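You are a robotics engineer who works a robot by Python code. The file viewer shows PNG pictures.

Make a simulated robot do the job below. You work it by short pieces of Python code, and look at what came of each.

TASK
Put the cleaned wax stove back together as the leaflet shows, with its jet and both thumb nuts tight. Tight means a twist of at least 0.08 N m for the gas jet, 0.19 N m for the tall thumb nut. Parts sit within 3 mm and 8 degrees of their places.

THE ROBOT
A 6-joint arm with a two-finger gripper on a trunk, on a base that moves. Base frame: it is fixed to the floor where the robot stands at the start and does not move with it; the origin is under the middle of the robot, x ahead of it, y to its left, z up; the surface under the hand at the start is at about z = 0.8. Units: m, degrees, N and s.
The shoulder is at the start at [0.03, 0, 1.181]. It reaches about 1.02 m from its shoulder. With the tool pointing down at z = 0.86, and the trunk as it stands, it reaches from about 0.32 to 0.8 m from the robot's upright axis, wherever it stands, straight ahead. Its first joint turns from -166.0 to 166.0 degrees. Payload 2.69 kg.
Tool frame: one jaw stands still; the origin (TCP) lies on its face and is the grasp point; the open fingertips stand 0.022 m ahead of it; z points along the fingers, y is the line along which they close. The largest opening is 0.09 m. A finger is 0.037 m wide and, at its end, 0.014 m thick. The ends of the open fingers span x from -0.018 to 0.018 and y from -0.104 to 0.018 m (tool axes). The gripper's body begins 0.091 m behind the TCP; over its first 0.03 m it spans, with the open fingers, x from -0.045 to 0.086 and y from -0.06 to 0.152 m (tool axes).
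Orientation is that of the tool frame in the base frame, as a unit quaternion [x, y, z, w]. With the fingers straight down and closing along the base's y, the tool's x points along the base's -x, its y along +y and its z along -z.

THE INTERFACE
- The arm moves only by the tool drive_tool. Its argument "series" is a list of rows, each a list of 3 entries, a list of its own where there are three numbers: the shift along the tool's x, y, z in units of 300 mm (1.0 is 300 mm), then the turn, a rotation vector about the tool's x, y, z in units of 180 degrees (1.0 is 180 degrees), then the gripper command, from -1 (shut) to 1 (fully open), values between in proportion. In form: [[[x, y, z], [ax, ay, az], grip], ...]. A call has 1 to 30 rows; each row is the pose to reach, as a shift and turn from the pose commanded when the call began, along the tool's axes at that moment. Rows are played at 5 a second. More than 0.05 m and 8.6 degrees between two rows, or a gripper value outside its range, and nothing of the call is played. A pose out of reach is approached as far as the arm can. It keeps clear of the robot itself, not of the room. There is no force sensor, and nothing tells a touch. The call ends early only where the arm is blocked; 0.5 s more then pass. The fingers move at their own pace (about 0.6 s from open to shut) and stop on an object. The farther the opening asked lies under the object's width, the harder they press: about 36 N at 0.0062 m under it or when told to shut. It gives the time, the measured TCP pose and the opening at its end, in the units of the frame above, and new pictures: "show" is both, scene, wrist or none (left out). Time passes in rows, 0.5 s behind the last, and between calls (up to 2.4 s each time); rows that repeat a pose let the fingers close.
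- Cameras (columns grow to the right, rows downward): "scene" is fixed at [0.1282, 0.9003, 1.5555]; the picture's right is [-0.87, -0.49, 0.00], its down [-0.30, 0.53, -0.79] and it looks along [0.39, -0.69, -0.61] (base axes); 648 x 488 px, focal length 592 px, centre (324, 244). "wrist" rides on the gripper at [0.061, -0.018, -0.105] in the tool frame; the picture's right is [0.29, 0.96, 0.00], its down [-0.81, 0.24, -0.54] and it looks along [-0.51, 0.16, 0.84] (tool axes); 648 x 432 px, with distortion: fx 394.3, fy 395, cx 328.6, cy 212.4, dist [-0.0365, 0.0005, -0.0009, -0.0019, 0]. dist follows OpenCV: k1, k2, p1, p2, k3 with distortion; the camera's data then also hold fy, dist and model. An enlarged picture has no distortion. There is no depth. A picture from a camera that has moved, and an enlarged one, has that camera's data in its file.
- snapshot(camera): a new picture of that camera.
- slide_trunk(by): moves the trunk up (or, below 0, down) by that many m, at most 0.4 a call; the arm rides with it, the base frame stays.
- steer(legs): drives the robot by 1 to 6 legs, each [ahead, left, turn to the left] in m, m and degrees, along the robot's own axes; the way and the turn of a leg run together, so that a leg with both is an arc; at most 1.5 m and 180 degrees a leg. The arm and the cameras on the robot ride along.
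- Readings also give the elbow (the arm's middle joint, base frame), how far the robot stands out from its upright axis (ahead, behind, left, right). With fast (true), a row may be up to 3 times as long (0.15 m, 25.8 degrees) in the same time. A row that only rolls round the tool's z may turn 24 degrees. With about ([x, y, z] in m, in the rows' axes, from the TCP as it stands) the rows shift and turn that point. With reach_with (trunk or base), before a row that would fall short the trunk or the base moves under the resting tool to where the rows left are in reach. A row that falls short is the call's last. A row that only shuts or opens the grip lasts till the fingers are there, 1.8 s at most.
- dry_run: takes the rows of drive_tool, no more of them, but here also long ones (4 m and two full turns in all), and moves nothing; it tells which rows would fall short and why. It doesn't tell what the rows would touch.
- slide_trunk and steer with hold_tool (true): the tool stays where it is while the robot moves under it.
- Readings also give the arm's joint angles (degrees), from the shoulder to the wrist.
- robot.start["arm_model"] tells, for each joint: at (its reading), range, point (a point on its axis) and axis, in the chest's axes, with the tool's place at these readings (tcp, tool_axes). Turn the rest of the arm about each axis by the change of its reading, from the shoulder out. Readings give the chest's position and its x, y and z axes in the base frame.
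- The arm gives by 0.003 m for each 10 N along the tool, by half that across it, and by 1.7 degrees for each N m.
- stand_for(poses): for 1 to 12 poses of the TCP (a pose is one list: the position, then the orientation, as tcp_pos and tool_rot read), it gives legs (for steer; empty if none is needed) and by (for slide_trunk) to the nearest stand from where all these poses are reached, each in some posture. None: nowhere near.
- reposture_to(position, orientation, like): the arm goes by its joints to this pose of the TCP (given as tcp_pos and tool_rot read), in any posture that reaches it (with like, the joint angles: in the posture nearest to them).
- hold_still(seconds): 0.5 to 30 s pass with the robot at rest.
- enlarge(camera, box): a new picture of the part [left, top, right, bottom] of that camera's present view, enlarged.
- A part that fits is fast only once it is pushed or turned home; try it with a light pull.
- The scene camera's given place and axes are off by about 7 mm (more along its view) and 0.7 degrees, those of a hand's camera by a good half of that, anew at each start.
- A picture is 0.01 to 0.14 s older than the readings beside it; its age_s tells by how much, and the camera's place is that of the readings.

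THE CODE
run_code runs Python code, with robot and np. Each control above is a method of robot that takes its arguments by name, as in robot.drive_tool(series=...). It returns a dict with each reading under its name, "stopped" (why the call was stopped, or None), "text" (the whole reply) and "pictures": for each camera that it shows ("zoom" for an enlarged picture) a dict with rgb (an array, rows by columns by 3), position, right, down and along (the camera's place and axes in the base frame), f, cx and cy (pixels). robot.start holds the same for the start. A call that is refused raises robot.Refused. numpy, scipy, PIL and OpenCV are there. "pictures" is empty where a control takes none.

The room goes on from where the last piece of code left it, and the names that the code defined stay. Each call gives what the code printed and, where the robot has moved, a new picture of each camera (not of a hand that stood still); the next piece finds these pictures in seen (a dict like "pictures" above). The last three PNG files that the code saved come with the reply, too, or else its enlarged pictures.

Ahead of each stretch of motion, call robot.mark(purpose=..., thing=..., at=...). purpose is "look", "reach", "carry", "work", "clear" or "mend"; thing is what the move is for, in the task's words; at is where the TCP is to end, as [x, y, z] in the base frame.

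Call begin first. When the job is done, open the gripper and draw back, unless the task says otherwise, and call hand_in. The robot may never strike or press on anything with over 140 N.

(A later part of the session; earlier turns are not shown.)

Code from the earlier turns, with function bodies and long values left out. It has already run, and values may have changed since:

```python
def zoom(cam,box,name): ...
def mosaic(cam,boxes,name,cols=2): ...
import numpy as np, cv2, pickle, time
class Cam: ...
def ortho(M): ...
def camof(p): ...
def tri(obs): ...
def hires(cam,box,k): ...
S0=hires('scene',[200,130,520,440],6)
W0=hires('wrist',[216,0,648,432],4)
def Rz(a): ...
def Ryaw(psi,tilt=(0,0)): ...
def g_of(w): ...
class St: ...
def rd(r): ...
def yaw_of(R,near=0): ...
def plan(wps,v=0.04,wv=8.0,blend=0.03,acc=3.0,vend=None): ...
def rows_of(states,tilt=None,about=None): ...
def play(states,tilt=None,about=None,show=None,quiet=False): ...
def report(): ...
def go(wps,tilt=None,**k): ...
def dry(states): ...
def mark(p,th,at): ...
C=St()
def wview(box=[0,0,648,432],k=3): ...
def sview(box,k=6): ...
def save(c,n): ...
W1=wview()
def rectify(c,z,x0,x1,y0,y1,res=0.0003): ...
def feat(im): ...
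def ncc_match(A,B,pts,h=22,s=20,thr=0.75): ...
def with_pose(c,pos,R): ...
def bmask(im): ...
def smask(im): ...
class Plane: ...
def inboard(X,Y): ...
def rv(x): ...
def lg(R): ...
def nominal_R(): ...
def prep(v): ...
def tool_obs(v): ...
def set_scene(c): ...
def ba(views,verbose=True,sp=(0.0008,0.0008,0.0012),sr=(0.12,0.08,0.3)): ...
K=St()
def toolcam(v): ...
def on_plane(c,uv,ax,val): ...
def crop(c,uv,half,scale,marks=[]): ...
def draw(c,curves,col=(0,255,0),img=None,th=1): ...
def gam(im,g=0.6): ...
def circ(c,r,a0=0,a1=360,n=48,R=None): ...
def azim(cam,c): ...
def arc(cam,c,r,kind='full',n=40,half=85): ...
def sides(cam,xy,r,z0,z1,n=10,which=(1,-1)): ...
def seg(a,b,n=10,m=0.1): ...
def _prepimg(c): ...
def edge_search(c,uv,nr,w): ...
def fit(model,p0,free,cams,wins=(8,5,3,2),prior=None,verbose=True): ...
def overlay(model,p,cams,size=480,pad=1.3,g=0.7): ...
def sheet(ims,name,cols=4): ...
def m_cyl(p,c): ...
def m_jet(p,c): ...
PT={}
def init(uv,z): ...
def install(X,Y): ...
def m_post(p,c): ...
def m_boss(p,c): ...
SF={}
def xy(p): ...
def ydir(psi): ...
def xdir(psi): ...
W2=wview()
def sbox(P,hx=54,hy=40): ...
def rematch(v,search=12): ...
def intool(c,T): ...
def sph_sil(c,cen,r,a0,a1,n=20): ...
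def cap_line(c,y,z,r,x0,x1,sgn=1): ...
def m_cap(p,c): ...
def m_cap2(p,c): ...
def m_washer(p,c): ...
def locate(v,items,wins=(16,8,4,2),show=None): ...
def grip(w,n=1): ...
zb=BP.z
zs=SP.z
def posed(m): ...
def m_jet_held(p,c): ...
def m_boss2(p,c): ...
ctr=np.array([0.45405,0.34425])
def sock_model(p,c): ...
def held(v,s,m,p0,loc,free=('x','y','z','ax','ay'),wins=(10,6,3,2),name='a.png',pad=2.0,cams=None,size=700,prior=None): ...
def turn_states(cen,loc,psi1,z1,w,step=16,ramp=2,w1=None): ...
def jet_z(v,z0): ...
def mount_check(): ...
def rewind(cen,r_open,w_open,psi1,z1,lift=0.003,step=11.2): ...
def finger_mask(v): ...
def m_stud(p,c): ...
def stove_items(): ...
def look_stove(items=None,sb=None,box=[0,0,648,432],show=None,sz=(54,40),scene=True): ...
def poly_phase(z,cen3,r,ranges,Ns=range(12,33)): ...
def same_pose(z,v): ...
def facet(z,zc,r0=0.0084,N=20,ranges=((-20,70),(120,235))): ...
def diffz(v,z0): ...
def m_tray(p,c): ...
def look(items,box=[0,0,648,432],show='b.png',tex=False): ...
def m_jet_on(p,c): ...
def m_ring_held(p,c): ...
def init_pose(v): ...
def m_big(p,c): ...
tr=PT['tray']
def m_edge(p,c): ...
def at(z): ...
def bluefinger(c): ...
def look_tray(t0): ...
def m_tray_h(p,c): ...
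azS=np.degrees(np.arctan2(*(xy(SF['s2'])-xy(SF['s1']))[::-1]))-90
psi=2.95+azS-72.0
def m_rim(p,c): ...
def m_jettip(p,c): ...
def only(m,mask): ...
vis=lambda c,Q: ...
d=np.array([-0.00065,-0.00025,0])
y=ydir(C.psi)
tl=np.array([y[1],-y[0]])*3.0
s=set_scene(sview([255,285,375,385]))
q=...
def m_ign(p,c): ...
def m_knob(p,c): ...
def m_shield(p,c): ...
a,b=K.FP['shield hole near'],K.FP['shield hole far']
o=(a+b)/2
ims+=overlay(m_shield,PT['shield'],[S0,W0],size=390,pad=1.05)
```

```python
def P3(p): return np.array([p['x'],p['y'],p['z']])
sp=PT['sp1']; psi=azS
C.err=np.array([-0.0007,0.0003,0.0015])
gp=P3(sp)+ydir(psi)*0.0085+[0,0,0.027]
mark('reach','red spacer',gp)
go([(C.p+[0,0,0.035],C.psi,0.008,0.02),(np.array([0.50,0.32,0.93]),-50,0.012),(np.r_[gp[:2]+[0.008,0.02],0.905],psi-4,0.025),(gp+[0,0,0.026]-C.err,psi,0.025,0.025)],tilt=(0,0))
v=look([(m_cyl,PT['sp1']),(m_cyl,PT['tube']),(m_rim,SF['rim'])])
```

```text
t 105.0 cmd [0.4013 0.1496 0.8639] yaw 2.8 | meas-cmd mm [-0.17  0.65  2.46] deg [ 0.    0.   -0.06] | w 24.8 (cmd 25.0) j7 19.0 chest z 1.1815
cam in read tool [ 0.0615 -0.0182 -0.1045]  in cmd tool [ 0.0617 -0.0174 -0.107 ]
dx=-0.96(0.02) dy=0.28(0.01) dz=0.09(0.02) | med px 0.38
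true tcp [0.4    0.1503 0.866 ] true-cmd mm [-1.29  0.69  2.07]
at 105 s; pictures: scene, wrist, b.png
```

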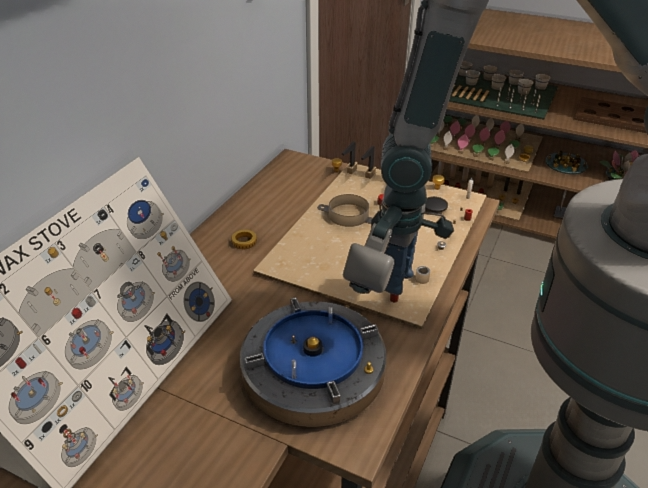

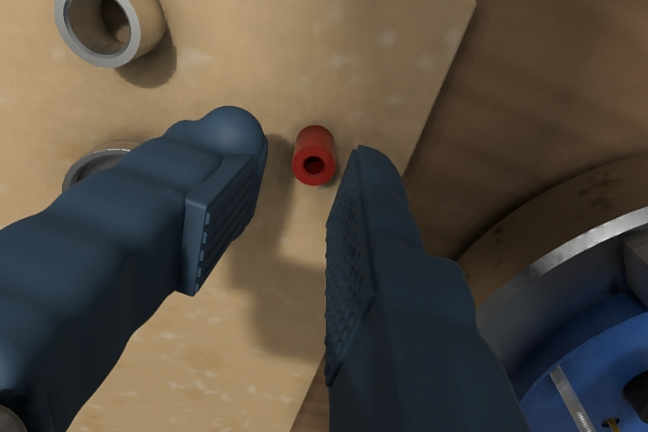

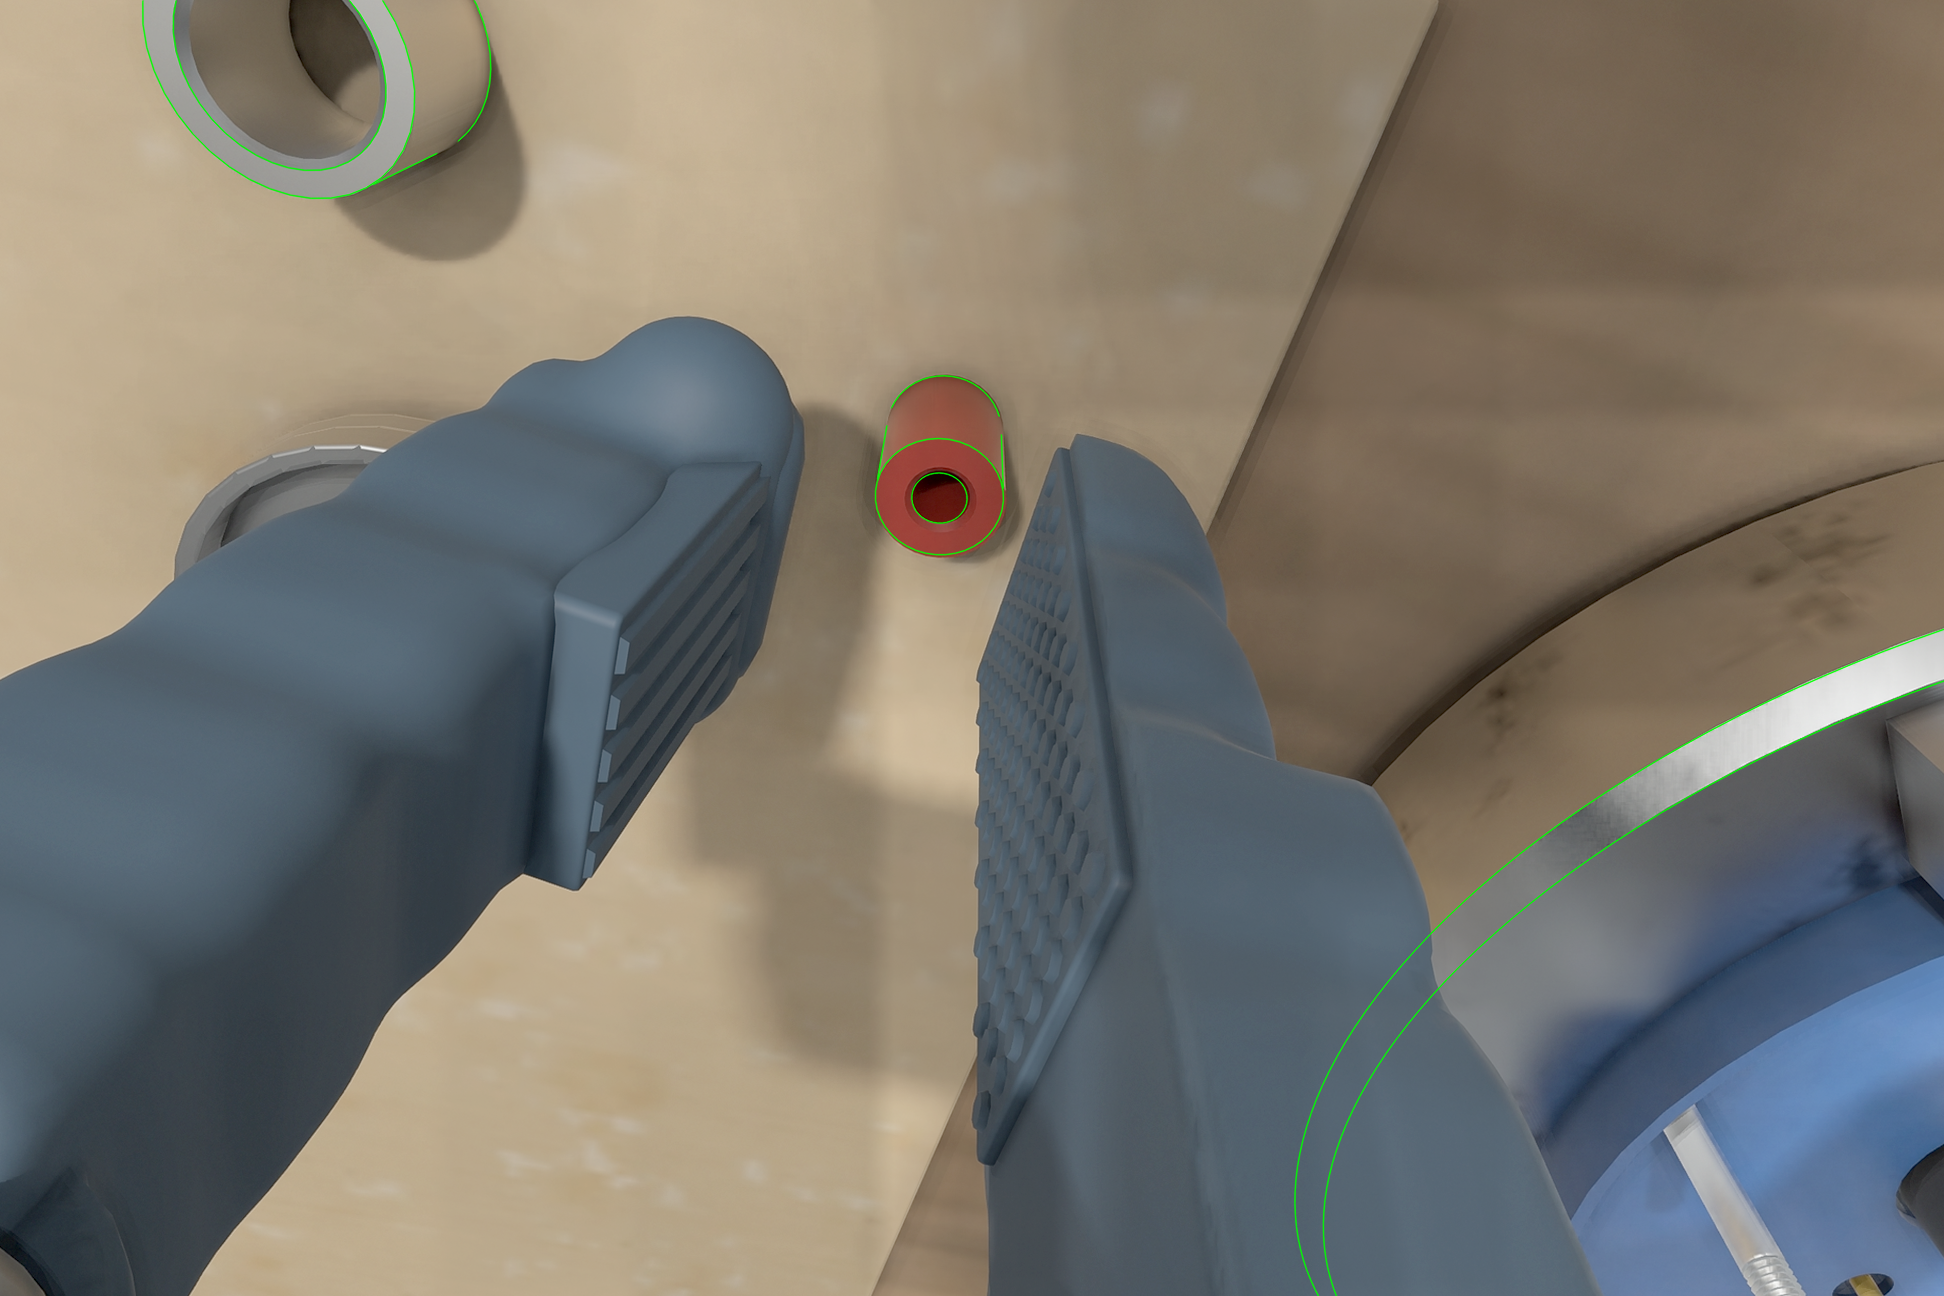

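```python
gp=P3(sp)+ydir(psi)*0.0081+[0,0,0.0268]
go([(gp-C.err,psi,0.025,0.012)],acc=2); grip(0.0115); assert C.m['w']>0.0128
C.err=np.array([-0.0006,0.0004,0.0016])
hov=np.r_[xy(SF['s1']),0]+ydir(psi)*0.0076+[0,0,zs+0.040+0.008+0.0268]
mark('carry','red spacer',np.r_[hov[:2],zs+0.002+0.0268])
go([(C.p+[0,0,0.025],psi,0.0115,0.02),(np.array([0.415,0.19,0.922]),psi,0.0115),(hov+[-0.003,-0.008,0.006]-C.err,psi,0.0115),(hov-C.err,psi,0.0115,0.012)])
def m_tray_on(p,c): return [arc(c,(p['x'],p['y'],p['z']+p['h']),p['r'],n=160),arc(c,(p['x'],p['y'],p['z']+p['h']),p['ri'],n=160)]
def stove_items(): return [(sock_model,SF['sock']),(m_rim,SF['rim']),(m_boss,SF['valve'])]+EXTRA
EXTRA=[(m_stud,SF['s2']),(m_jettip,{})]
def finger_mask(v):
    f=cv2.GaussianBlur(v.img,(0,0),2).astype(np.float32)+1
    m=((f[...,2]/f[...,0]>1.2)&(f[...,1]/f[...,2]>0.74)).astype(np.uint8)
    m=cv2.morphologyEx(m,cv2.MORPH_OPEN,np.ones((25,25),np.uint8))
    return cv2.dilate(m,np.ones((13,13),np.uint8))>0
v,s=look_stove(sb=np.r_[xy(SF['s1']),zs+0.045],show='b.png'); C.err=v.T[0]-C.p
for k in('sp1','sp2'): PT[k].update(rc=0.0044,h=0.0218)
q,l=held(v,s,m_ring_held,PT['sp1'],[0,-0.0076,0.0268],cams=[v],prior={'ax':(0,2),'ay':(0,2),'z':(v.T[0][2]-0.0268,0.0006)})
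```

```text
t 106.1 cmd [0.4019 0.1489 0.8372] yaw 2.8 | meas-cmd mm [-0.08 -0.35  1.03] deg [-0.12  0.11 -0.17] | w 24.8 (cmd 25.0) j7 18.7 chest z 1.1815
t 107.1 cmd [0.4019 0.1489 0.8372] yaw 2.8 | meas-cmd mm [0.02 1.45 1.53] deg [-0.12  0.34 -0.17] | w 15.0 (cmd 11.5) j7 19.3 chest z 1.1815
t 109.2 cmd [0.4574 0.2886 0.9196] yaw 2.8 | meas-cmd mm [0.14 0.13 0.06] deg [-0.12  0.34 -0.17] | w 15.0 (cmd 11.5) j7 31.3 chest z 1.1810
cam in read tool [ 0.0624 -0.0196 -0.107 ]  in cmd tool [ 0.0617 -0.0191 -0.1075]
dx=0.18(0.02) dy=0.35(0.01) dz=0.09(0.03) | med px 0.43
true tcp [0.4572 0.2885 0.921 ] true-cmd mm [-0.15 -0.06  1.33]
x=456.79(0.06) y=279.92(0.08) z=894.91(0.13) ax=-2.26(0.19) ay=0.10(0.10) | med px 0.36
in tool [ 0.73 -8.5  26.08] tilt [2.2 0.2]
at 109 s; pictures: scene, wrist, b.png, a.png
```

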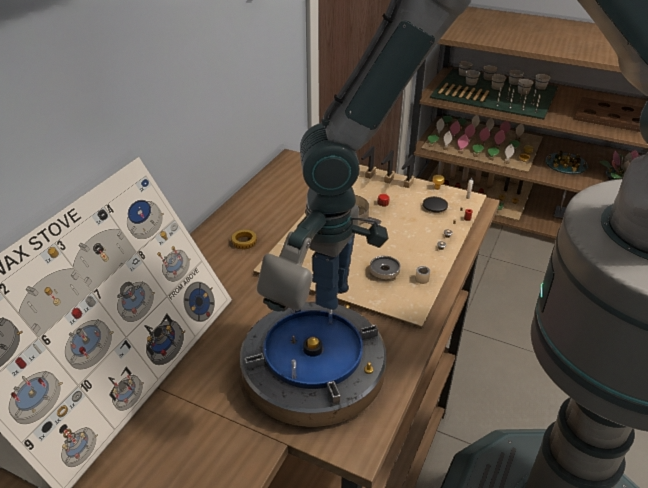

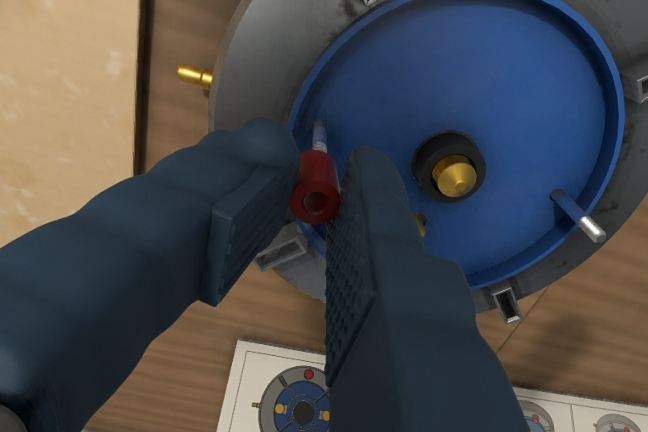

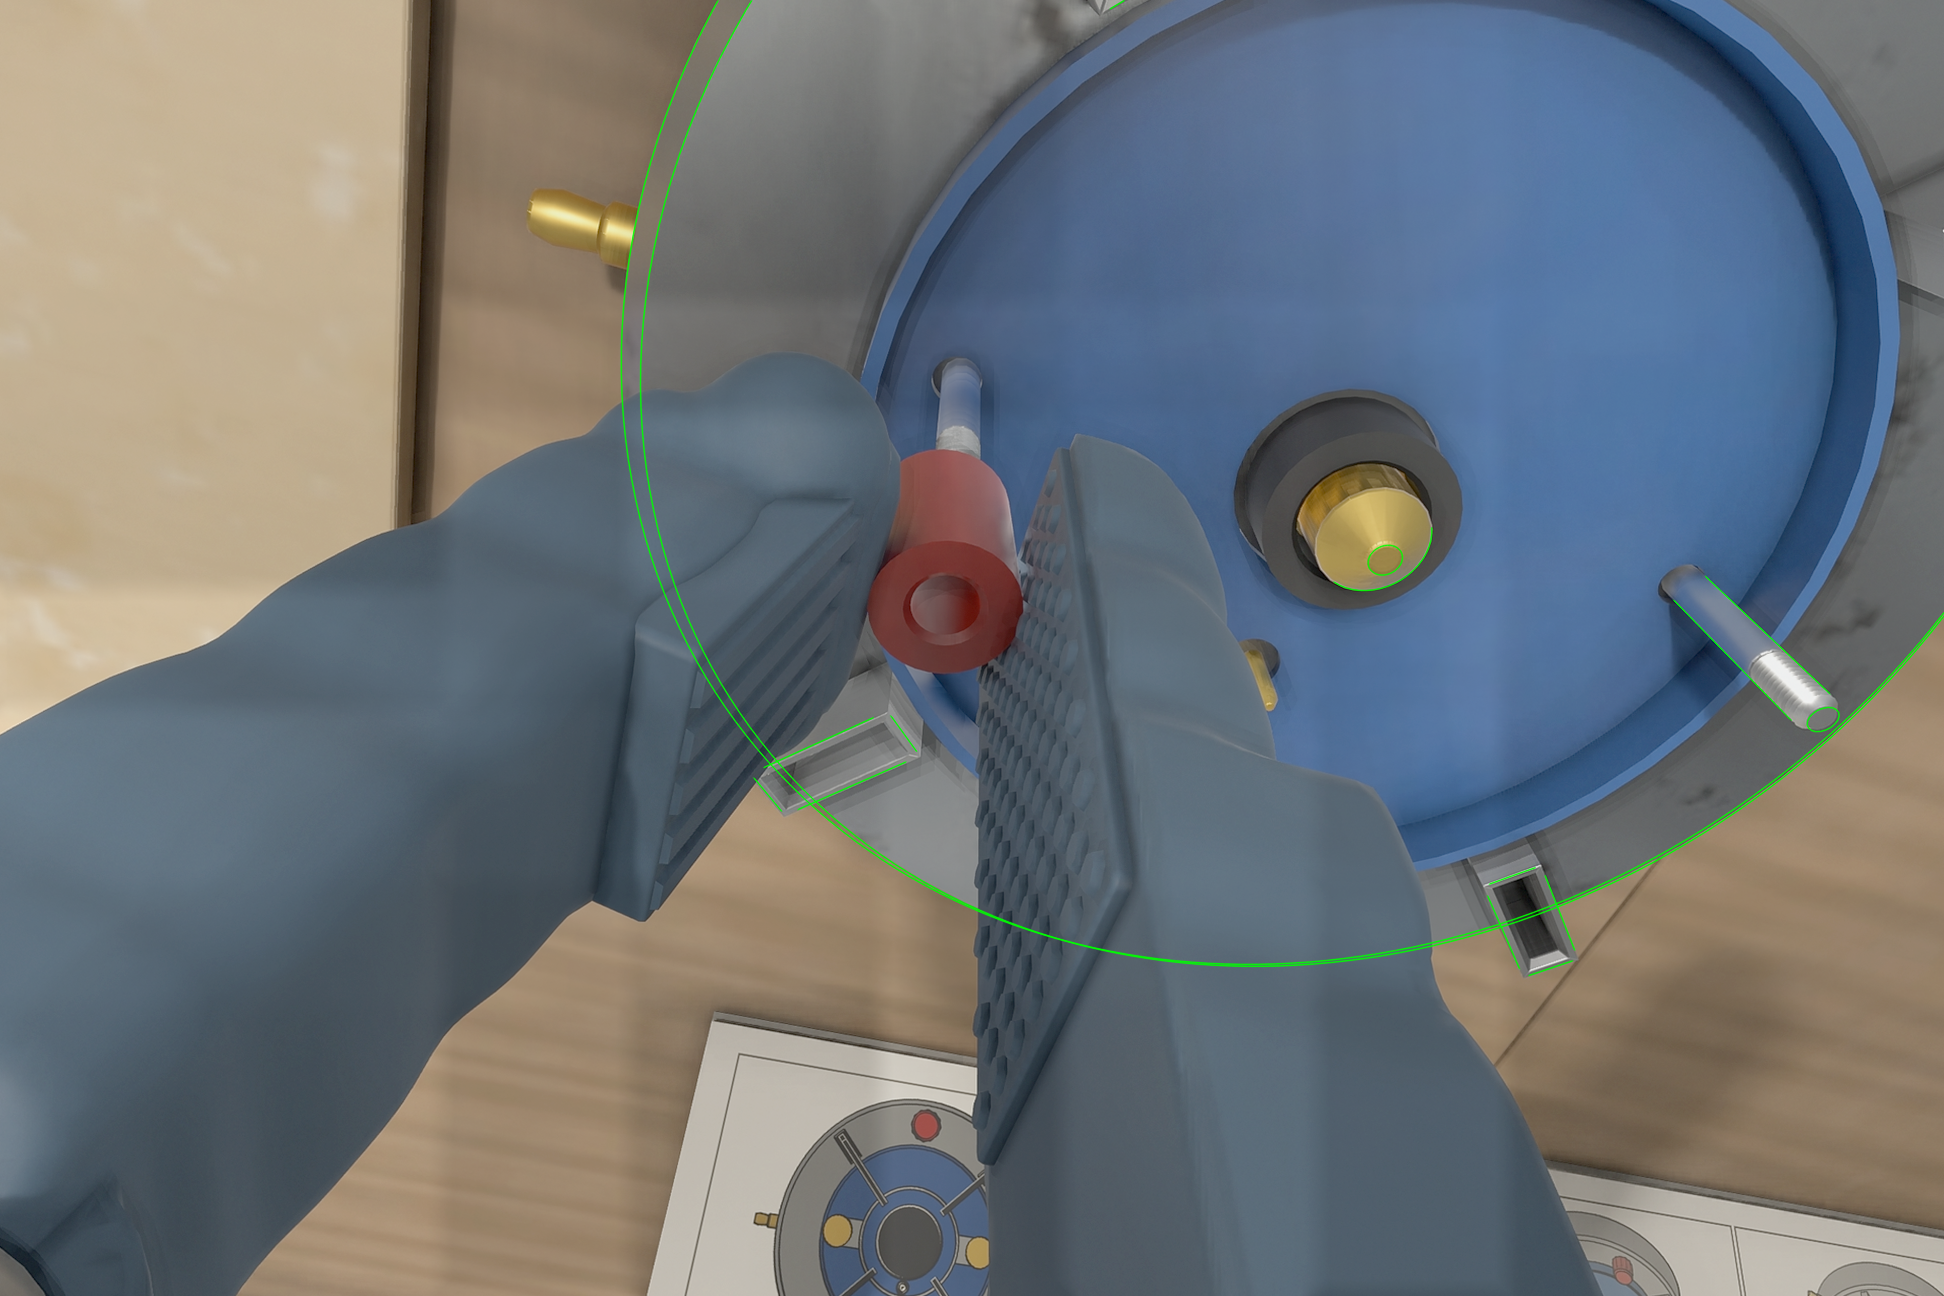

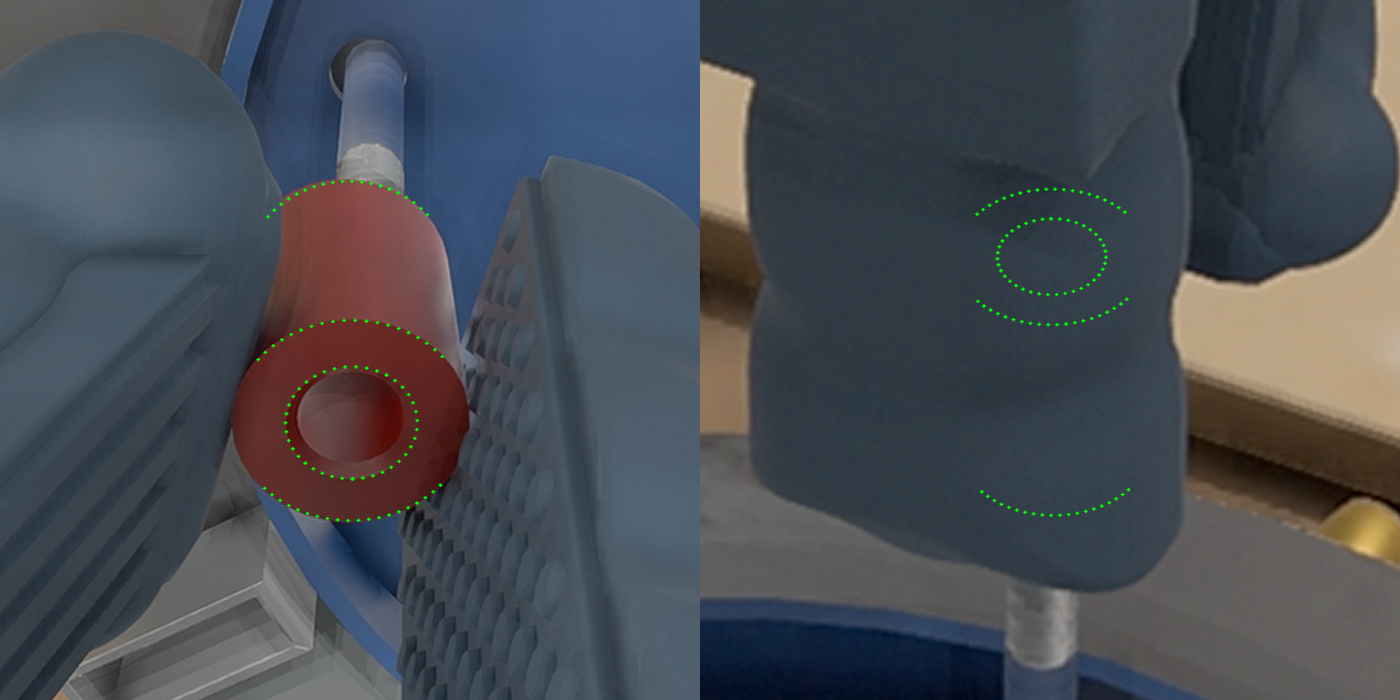

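```python
d=np.r_[xy(SF['s1'])-xy(q),0]; dz=zs+0.0021-q['z']; y=ydir(psi)
go([(C.p+d+[0,0,-0.006],psi,0.0115,0.006),(C.p+d-0.0002*y+[0,0,-0.014],psi,0.0115,0.006),(C.p+d-0.0005*y+[0,0,dz+0.0004],psi,0.0115,0.011)],acc=2)
v,s=look_stove(sb=np.r_[xy(SF['s1']),zs+0.02])
q,l=held(v,s,m_ring_held,PT['sp1'],l,cams=[v],prior={'ax':(0,2),'ay':(0,2),'z':(v.T[0][2]-0.0263,0.0006)})
```

```text
t 111.0 cmd [0.4577 0.2895 0.8737] yaw 2.8 | meas-cmd mm [-0.33  0.07  1.34] deg [ 0.   -0.11 -0.17] | w 15.0 (cmd 11.5) j7 31.6 chest z 1.1810
cam in read tool [ 0.0609 -0.0187 -0.1061]  in cmd tool [ 0.0615 -0.0184 -0.1073]
dx=-0.20(0.01) dy=0.43(0.01) dz=-0.14(0.02) | med px 0.51
true tcp [0.4573 0.2898 0.8753] true-cmd mm [-0.46  0.26  1.6 ]
x=457.03(0.07) y=281.03(0.06) z=848.80(0.15) ax=-0.74(0.16) ay=0.71(0.11) | med px 0.40
in tool [ 0.69 -8.69 26.47] tilt [0.7 0.7]
at 111 s; pictures: scene, wrist, a.png
```

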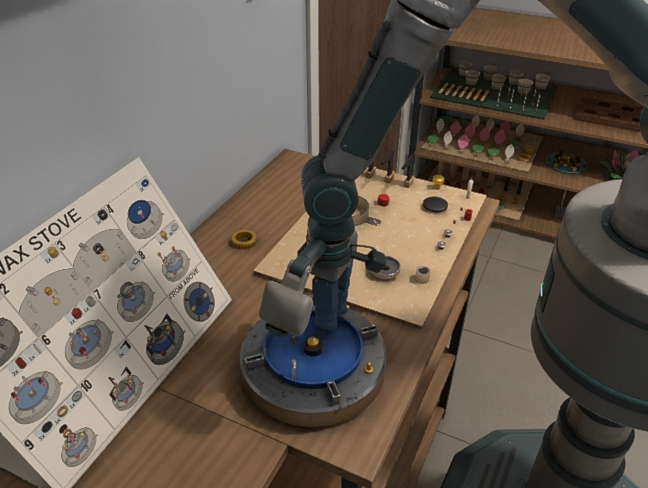

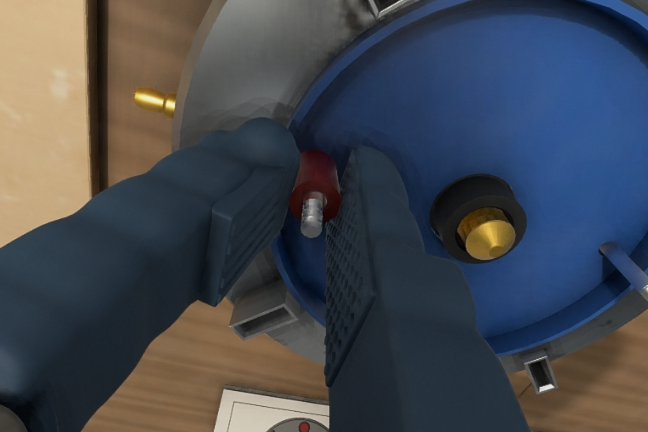

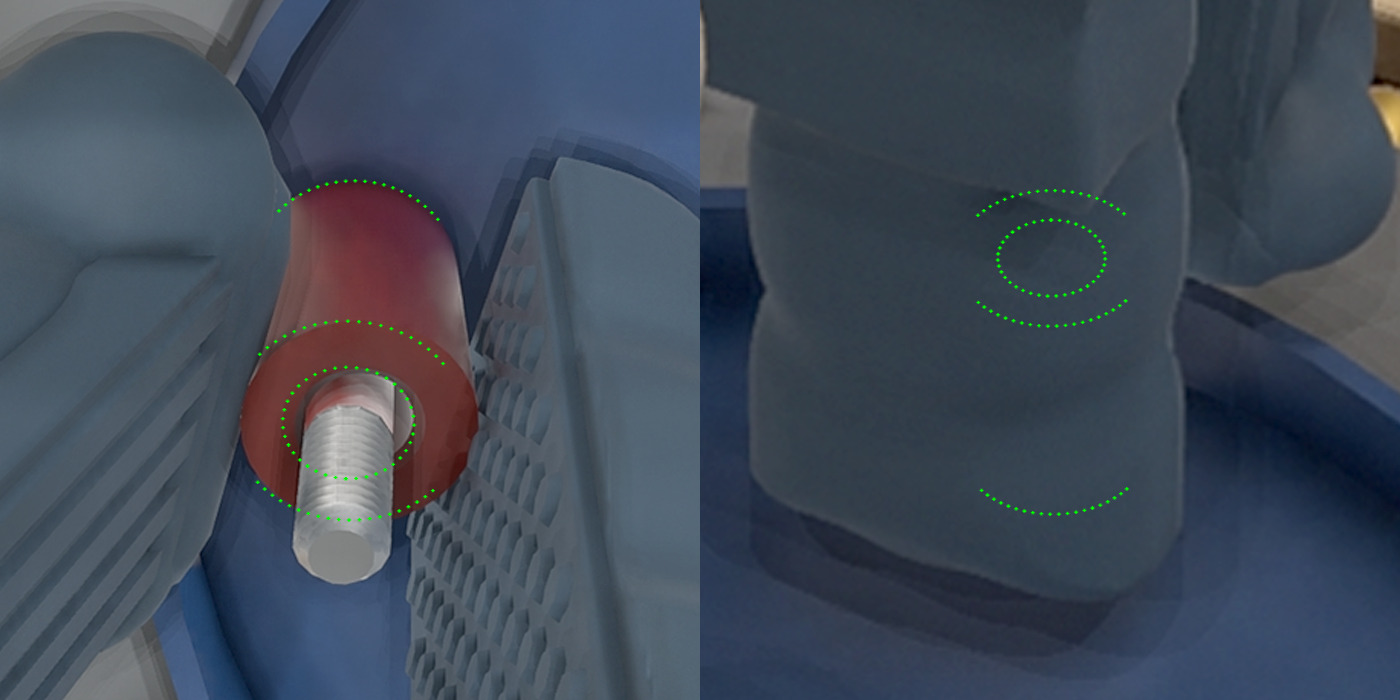

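```python
def release(w,up=0.002,side=0.001,thing='part',h=0.04):
    mark('clear',thing,C.p+[0,0,h])
    p1=C.p+ydir(C.psi)*side+[0,0,up]
    play([np.r_[C.p+ydir(C.psi)*side*0.5+[0,0,up*0.3],C.psi,w],np.r_[p1,C.psi,w]],quiet=True)
release(0.021,thing='red spacer')
sp=PT['sp2']; C.err=np.array([-0.001,0.0005,0.0018])
gp=P3(sp)+ydir(psi)*0.0085+[0,0,0.027]
mark('reach','red spacer',gp)
st=plan([(C.p+[0,0,0.048],psi,0.021,0.025),(np.array([0.44,0.22,0.93]),psi,0.021),(np.r_[gp[:2]+[0.005,0.03],0.895],psi,0.025),(gp+[0,0,0.026]-C.err,psi,0.025,0.025)]); dry(st); play(st)
v=look([(m_cyl,PT['sp2']),(m_washer,PT['w1']),(m_washer,dict(PT['w2'],t=0.0025)),(m_ign,PT['ign'])])
```

```text
every row is in reach
t 116.6 cmd [ 0.3636 -0.1598  0.8636] yaw 2.8 | meas-cmd mm [-0.74 -1.18  1.46] deg [-0.12  0.23  0.17] | w 24.4 (cmd 25.0) j7 -27.5 chest z 1.1801
cam in read tool [ 0.063  -0.0177 -0.1058]  in cmd tool [ 0.0633 -0.0188 -0.1076]
dx=-1.23(0.01) dy=0.62(0.01) dz=-0.08(0.02) | med px 0.47
true tcp [ 0.3614 -0.1599  0.8654] true-cmd mm [-2.29 -0.07  1.75]
at 117 s; pictures: scene, wrist, b.png
```

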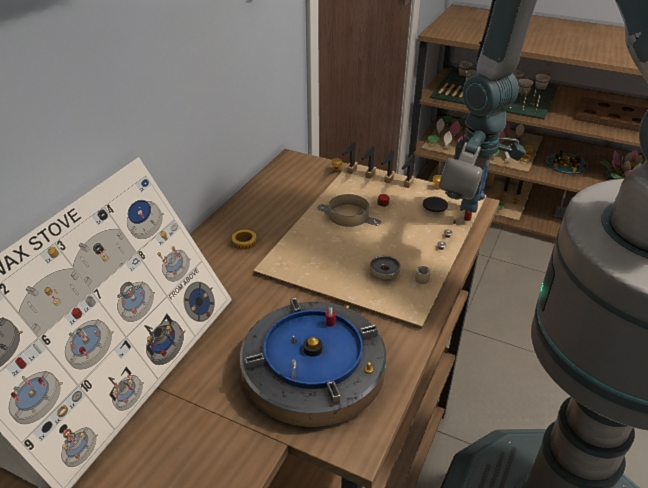

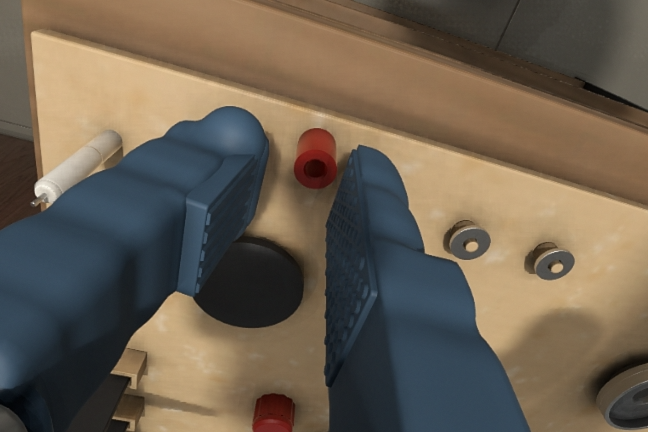

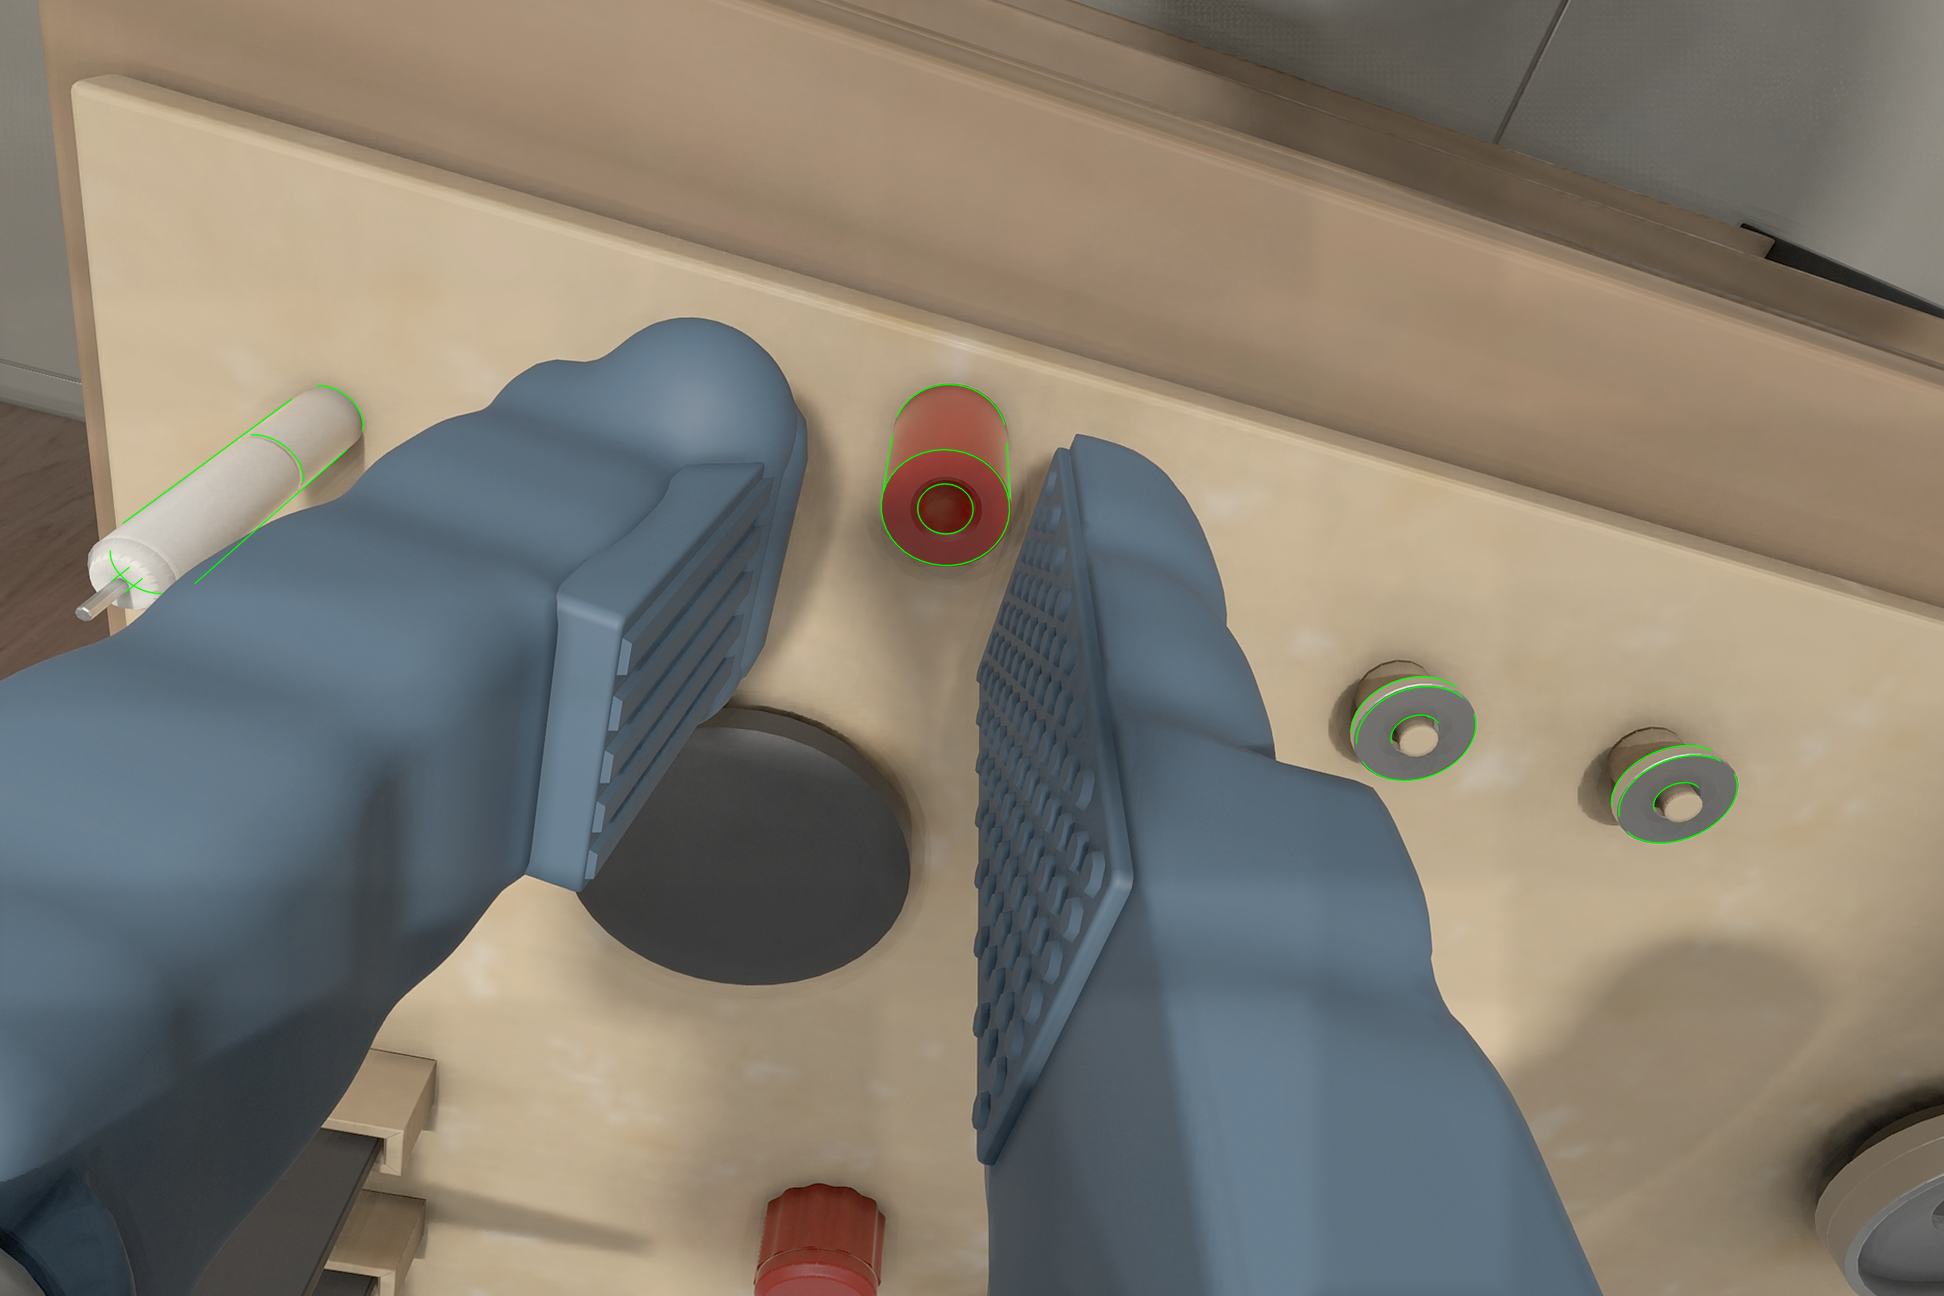

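```python
Vsp2=v
gp=P3(sp)+ydir(psi)*0.0081+[0,0,0.0266]
go([(gp-C.err,psi,0.025,0.012)],acc=2); grip(0.0115); assert C.m['w']>0.0128
C.err=np.array([-0.0004,0.0,0.0015]); psi=152
hov=np.r_[xy(SF['s2']),0]+ydir(psi)*0.0083+[0,0,zs+0.040+0.008+0.0264]
mark('carry','red spacer',np.r_[hov[:2],zs+0.002+0.0264])
st=plan([(C.p+[0,0,0.03],C.psi,0.0115,0.02),(np.array([0.385,-0.06,0.92]),30,0.0115),(np.array([0.43,0.25,0.945]),115,0.0115),(hov+[-0.002,-0.012,0.01]-C.err,psi,0.0115),(hov-C.err,psi,0.0115,0.012)]); dry(st); play(st)
EXTRA=[(m_jettip,{})]
v,s=look_stove(sb=np.r_[xy(SF['s2']),zs+0.045],show='b.png'); C.err=v.T[0]-C.p
q,l=held(v,s,m_ring_held,PT['sp1'],[0,-0.0083,0.0264],cams=[v,s],prior={'ax':(0,2),'ay':(0,2)})
```

```text
t 117.7 cmd [ 0.3649 -0.1596  0.8373] yaw 2.8 | meas-cmd mm [-0.35  0.04  1.6 ] deg [-0.01  0.23  0.17] | w 24.4 (cmd 25.0) j7 -26.5 chest z 1.1801
t 118.6 cmd [ 0.3649 -0.1596  0.8373] yaw 2.8 | meas-cmd mm [ 0.35 -0.66  1.7 ] deg [-0.01  0.34  0.17] | w 14.1 (cmd 11.5) j7 -26.8 chest z 1.1801
every row is in reach
t 124.5 cmd [0.4475 0.3999 0.9193] yaw 152.0 | meas-cmd mm [-1.66 -0.33  0.46] deg [ 0.14  0.08 -0.13] | w 14.1 (cmd 11.5) j7 -108.3 chest z 1.1815
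cam in read tool [ 0.0614 -0.0187 -0.1076]  in cmd tool [ 0.0604 -0.0173 -0.108 ]
dx=0.18(0.02) dy=-0.73(0.01) dz=-0.23(0.03) | med px 0.41
true tcp [0.4468 0.3992 0.9208] true-cmd mm [-0.71 -0.76  1.44]
x=451.14(0.03) y=405.52(0.05) z=894.59(0.03) ax=0.92(0.14) ay=-0.42(0.10) | med px 0.31
in tool [ 0.95 -7.59 26.2 ] tilt [ 1.  -0.1]
at 125 s; pictures: scene, wrist, b.png, a.png
```

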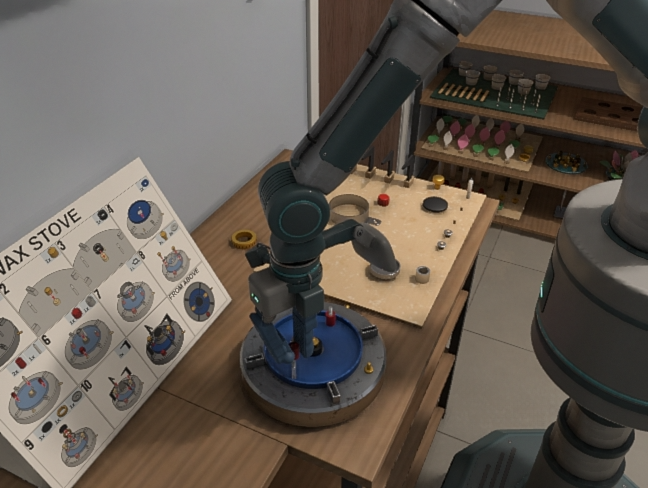

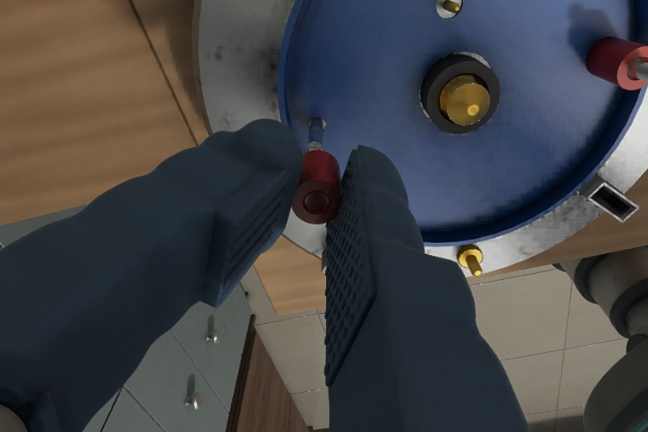

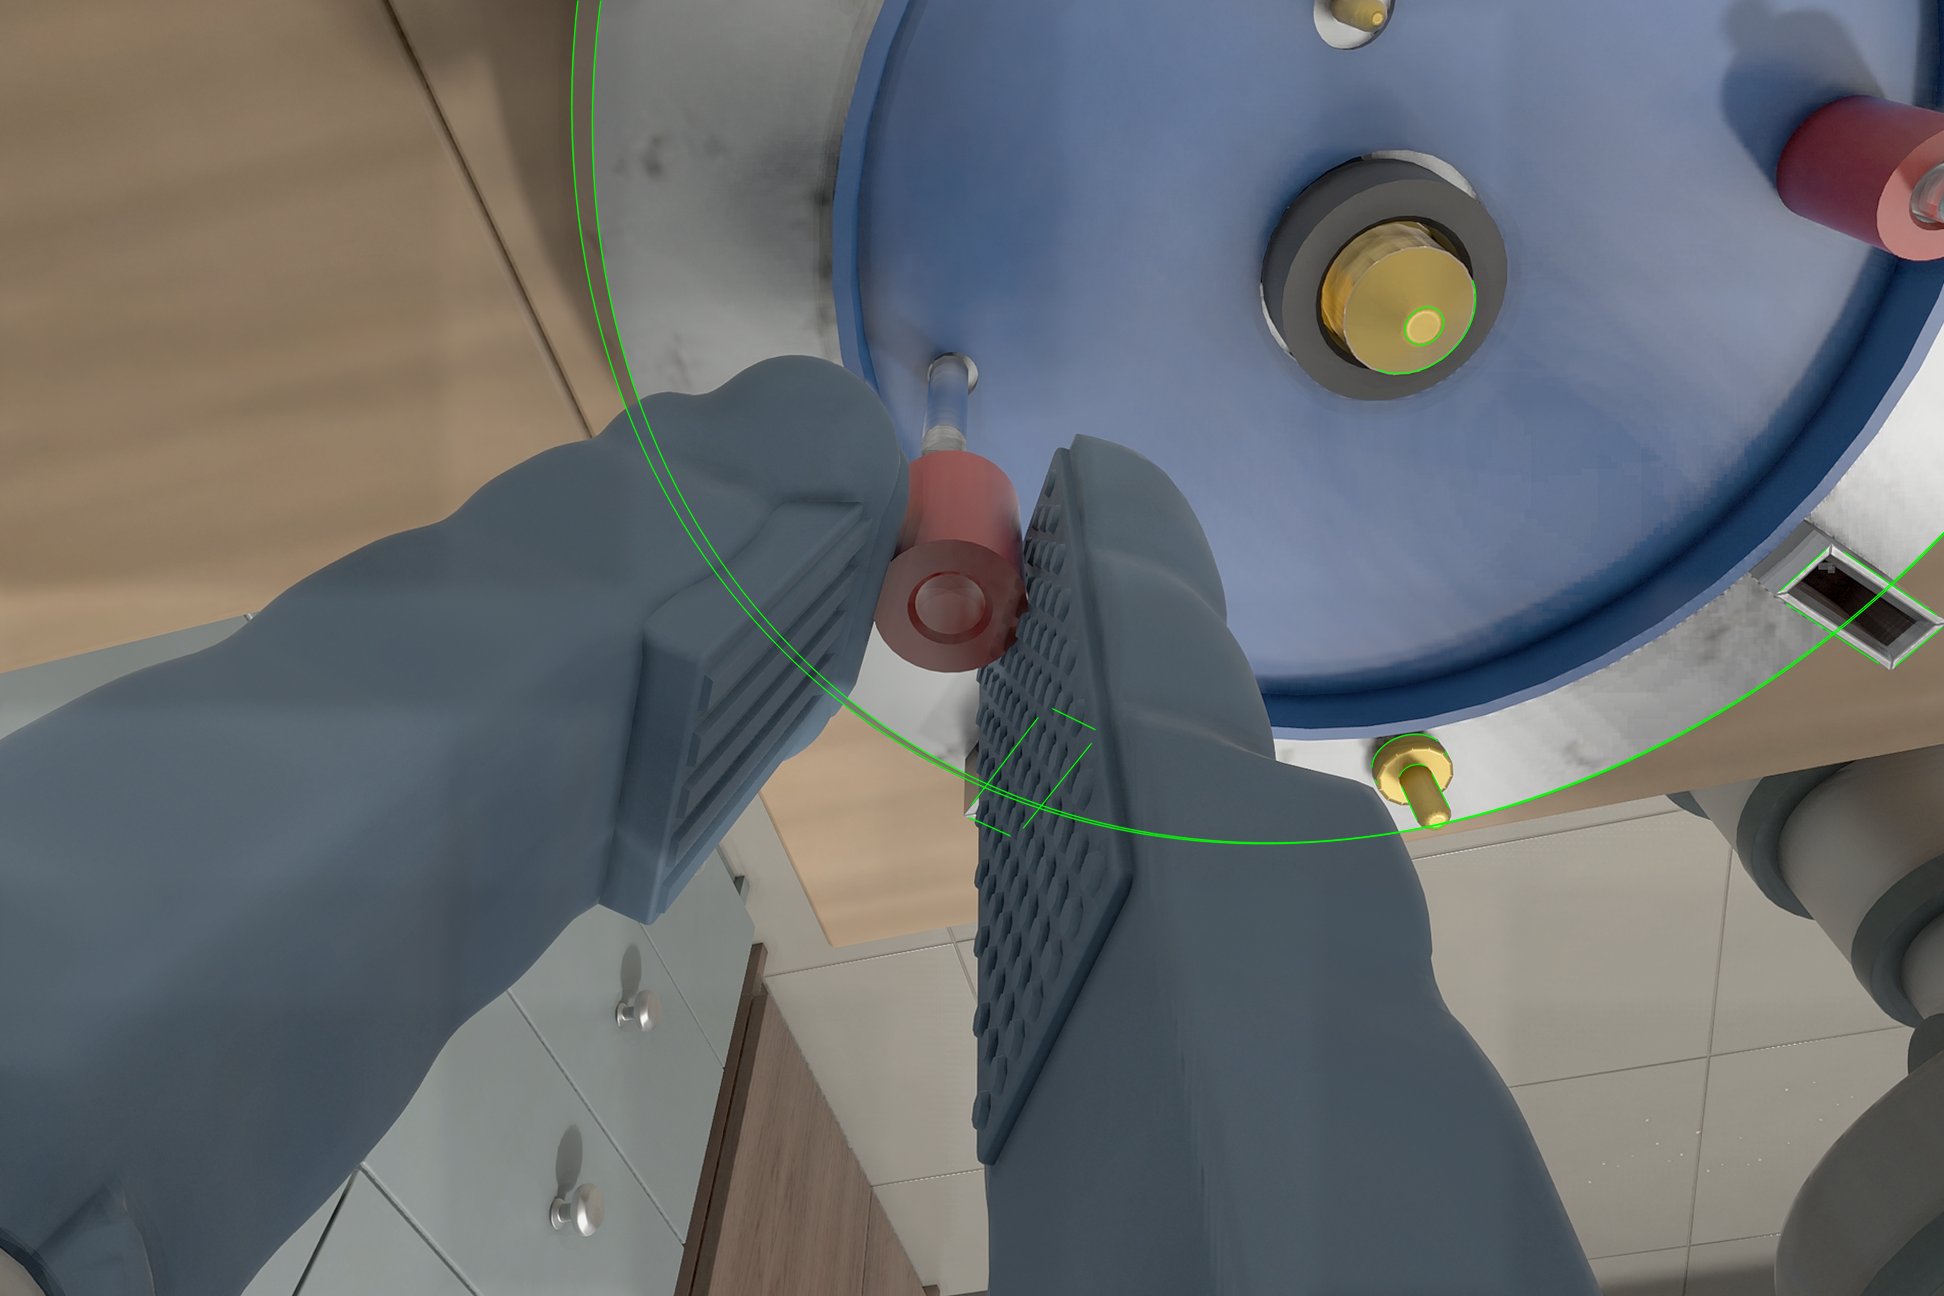

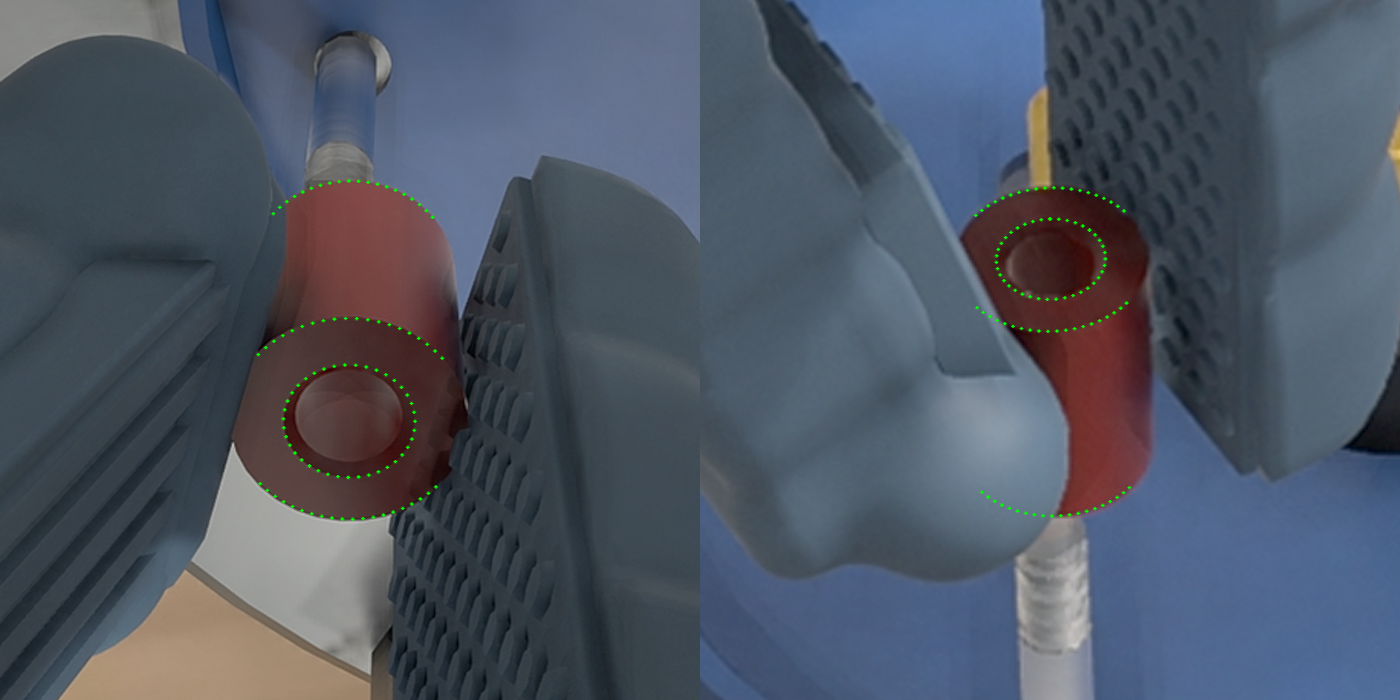

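```python
d=np.r_[xy(SF['s2'])-xy(q),0]; dz=zs+0.0021-q['z']; y=ydir(psi)
go([(C.p+d+[0,0,-0.006],psi,0.0115,0.006),(C.p+d+[0,0,-0.014],psi,0.0115,0.006),(C.p+d-0.0002*y+[0,0,dz+0.0002],psi,0.0115,0.011)],acc=2)
v,s=look_stove(sb=np.r_[xy(SF['s2']),zs+0.02])
q,l=held(v,s,m_ring_held,PT['sp1'],l,cams=[v,s],prior={'ax':(0,2),'ay':(0,2)})
def m_ign(p,c):
    xy_=(p['x'],p['y']); z=p['z']
    return sides(c,xy_,p['r1'],z+0.003,z+p['h1']-0.001,n=10)+sides(c,xy_,p['r'],z+p['h1']+0.001,z+0.042,n=16)+[arc(c,(*xy_,z),p['r1'],'front',half=60),arc(c,(*xy_,z+p['h1']),p['r'],'front',half=60),arc(c,(*xy_,z+p['H']),0.0008,'back',n=12)]+sides(c,xy_,0.0008,z+p['H']-0.005,z+p['H']-0.001,n=5)
PT['ign']=fit(m_ign,dict(PT['ign'],r=0.0044,r1=0.0042,H=0.053),['x','y','r','r1','h1','H'],[S0,Vsp2],wins=(10,5,3,2)); sheet(overlay(m_ign,PT['ign'],[S0,Vsp2],size=700),'b.png')
```

```text
t 126.2 cmd [0.4474 0.4018 0.8735] yaw 152.0 | meas-cmd mm [-0.87 -0.75  0.32] deg [ 0.03  0.11 -0.13] | w 14.1 (cmd 11.5) j7 -108.1 chest z 1.1815
cam in read tool [ 0.0594 -0.0198 -0.1068]  in cmd tool [ 0.0592 -0.0186 -0.107 ]
dx=0.62(0.02) dy=-0.71(0.01) dz=0.26(0.02) | med px 0.43
true tcp [0.4471 0.4015 0.8751] true-cmd mm [-0.23 -0.31  1.63]
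x=451.44(0.03) y=407.84(0.05) z=848.77(0.03) ax=0.81(0.14) ay=-0.31(0.10) | med px 0.44
in tool [ 0.93 -7.56 26.34] tilt [ 0.9 -0.1]
x=388.02(0.02) y=-248.63(0.02) r=4.37(0.02) r1=4.39(0.02) h1=17.68(0.06) H=51.85(0.06) | med px 0.23
at 126 s; pictures: scene, wrist, a.png, b.png
```

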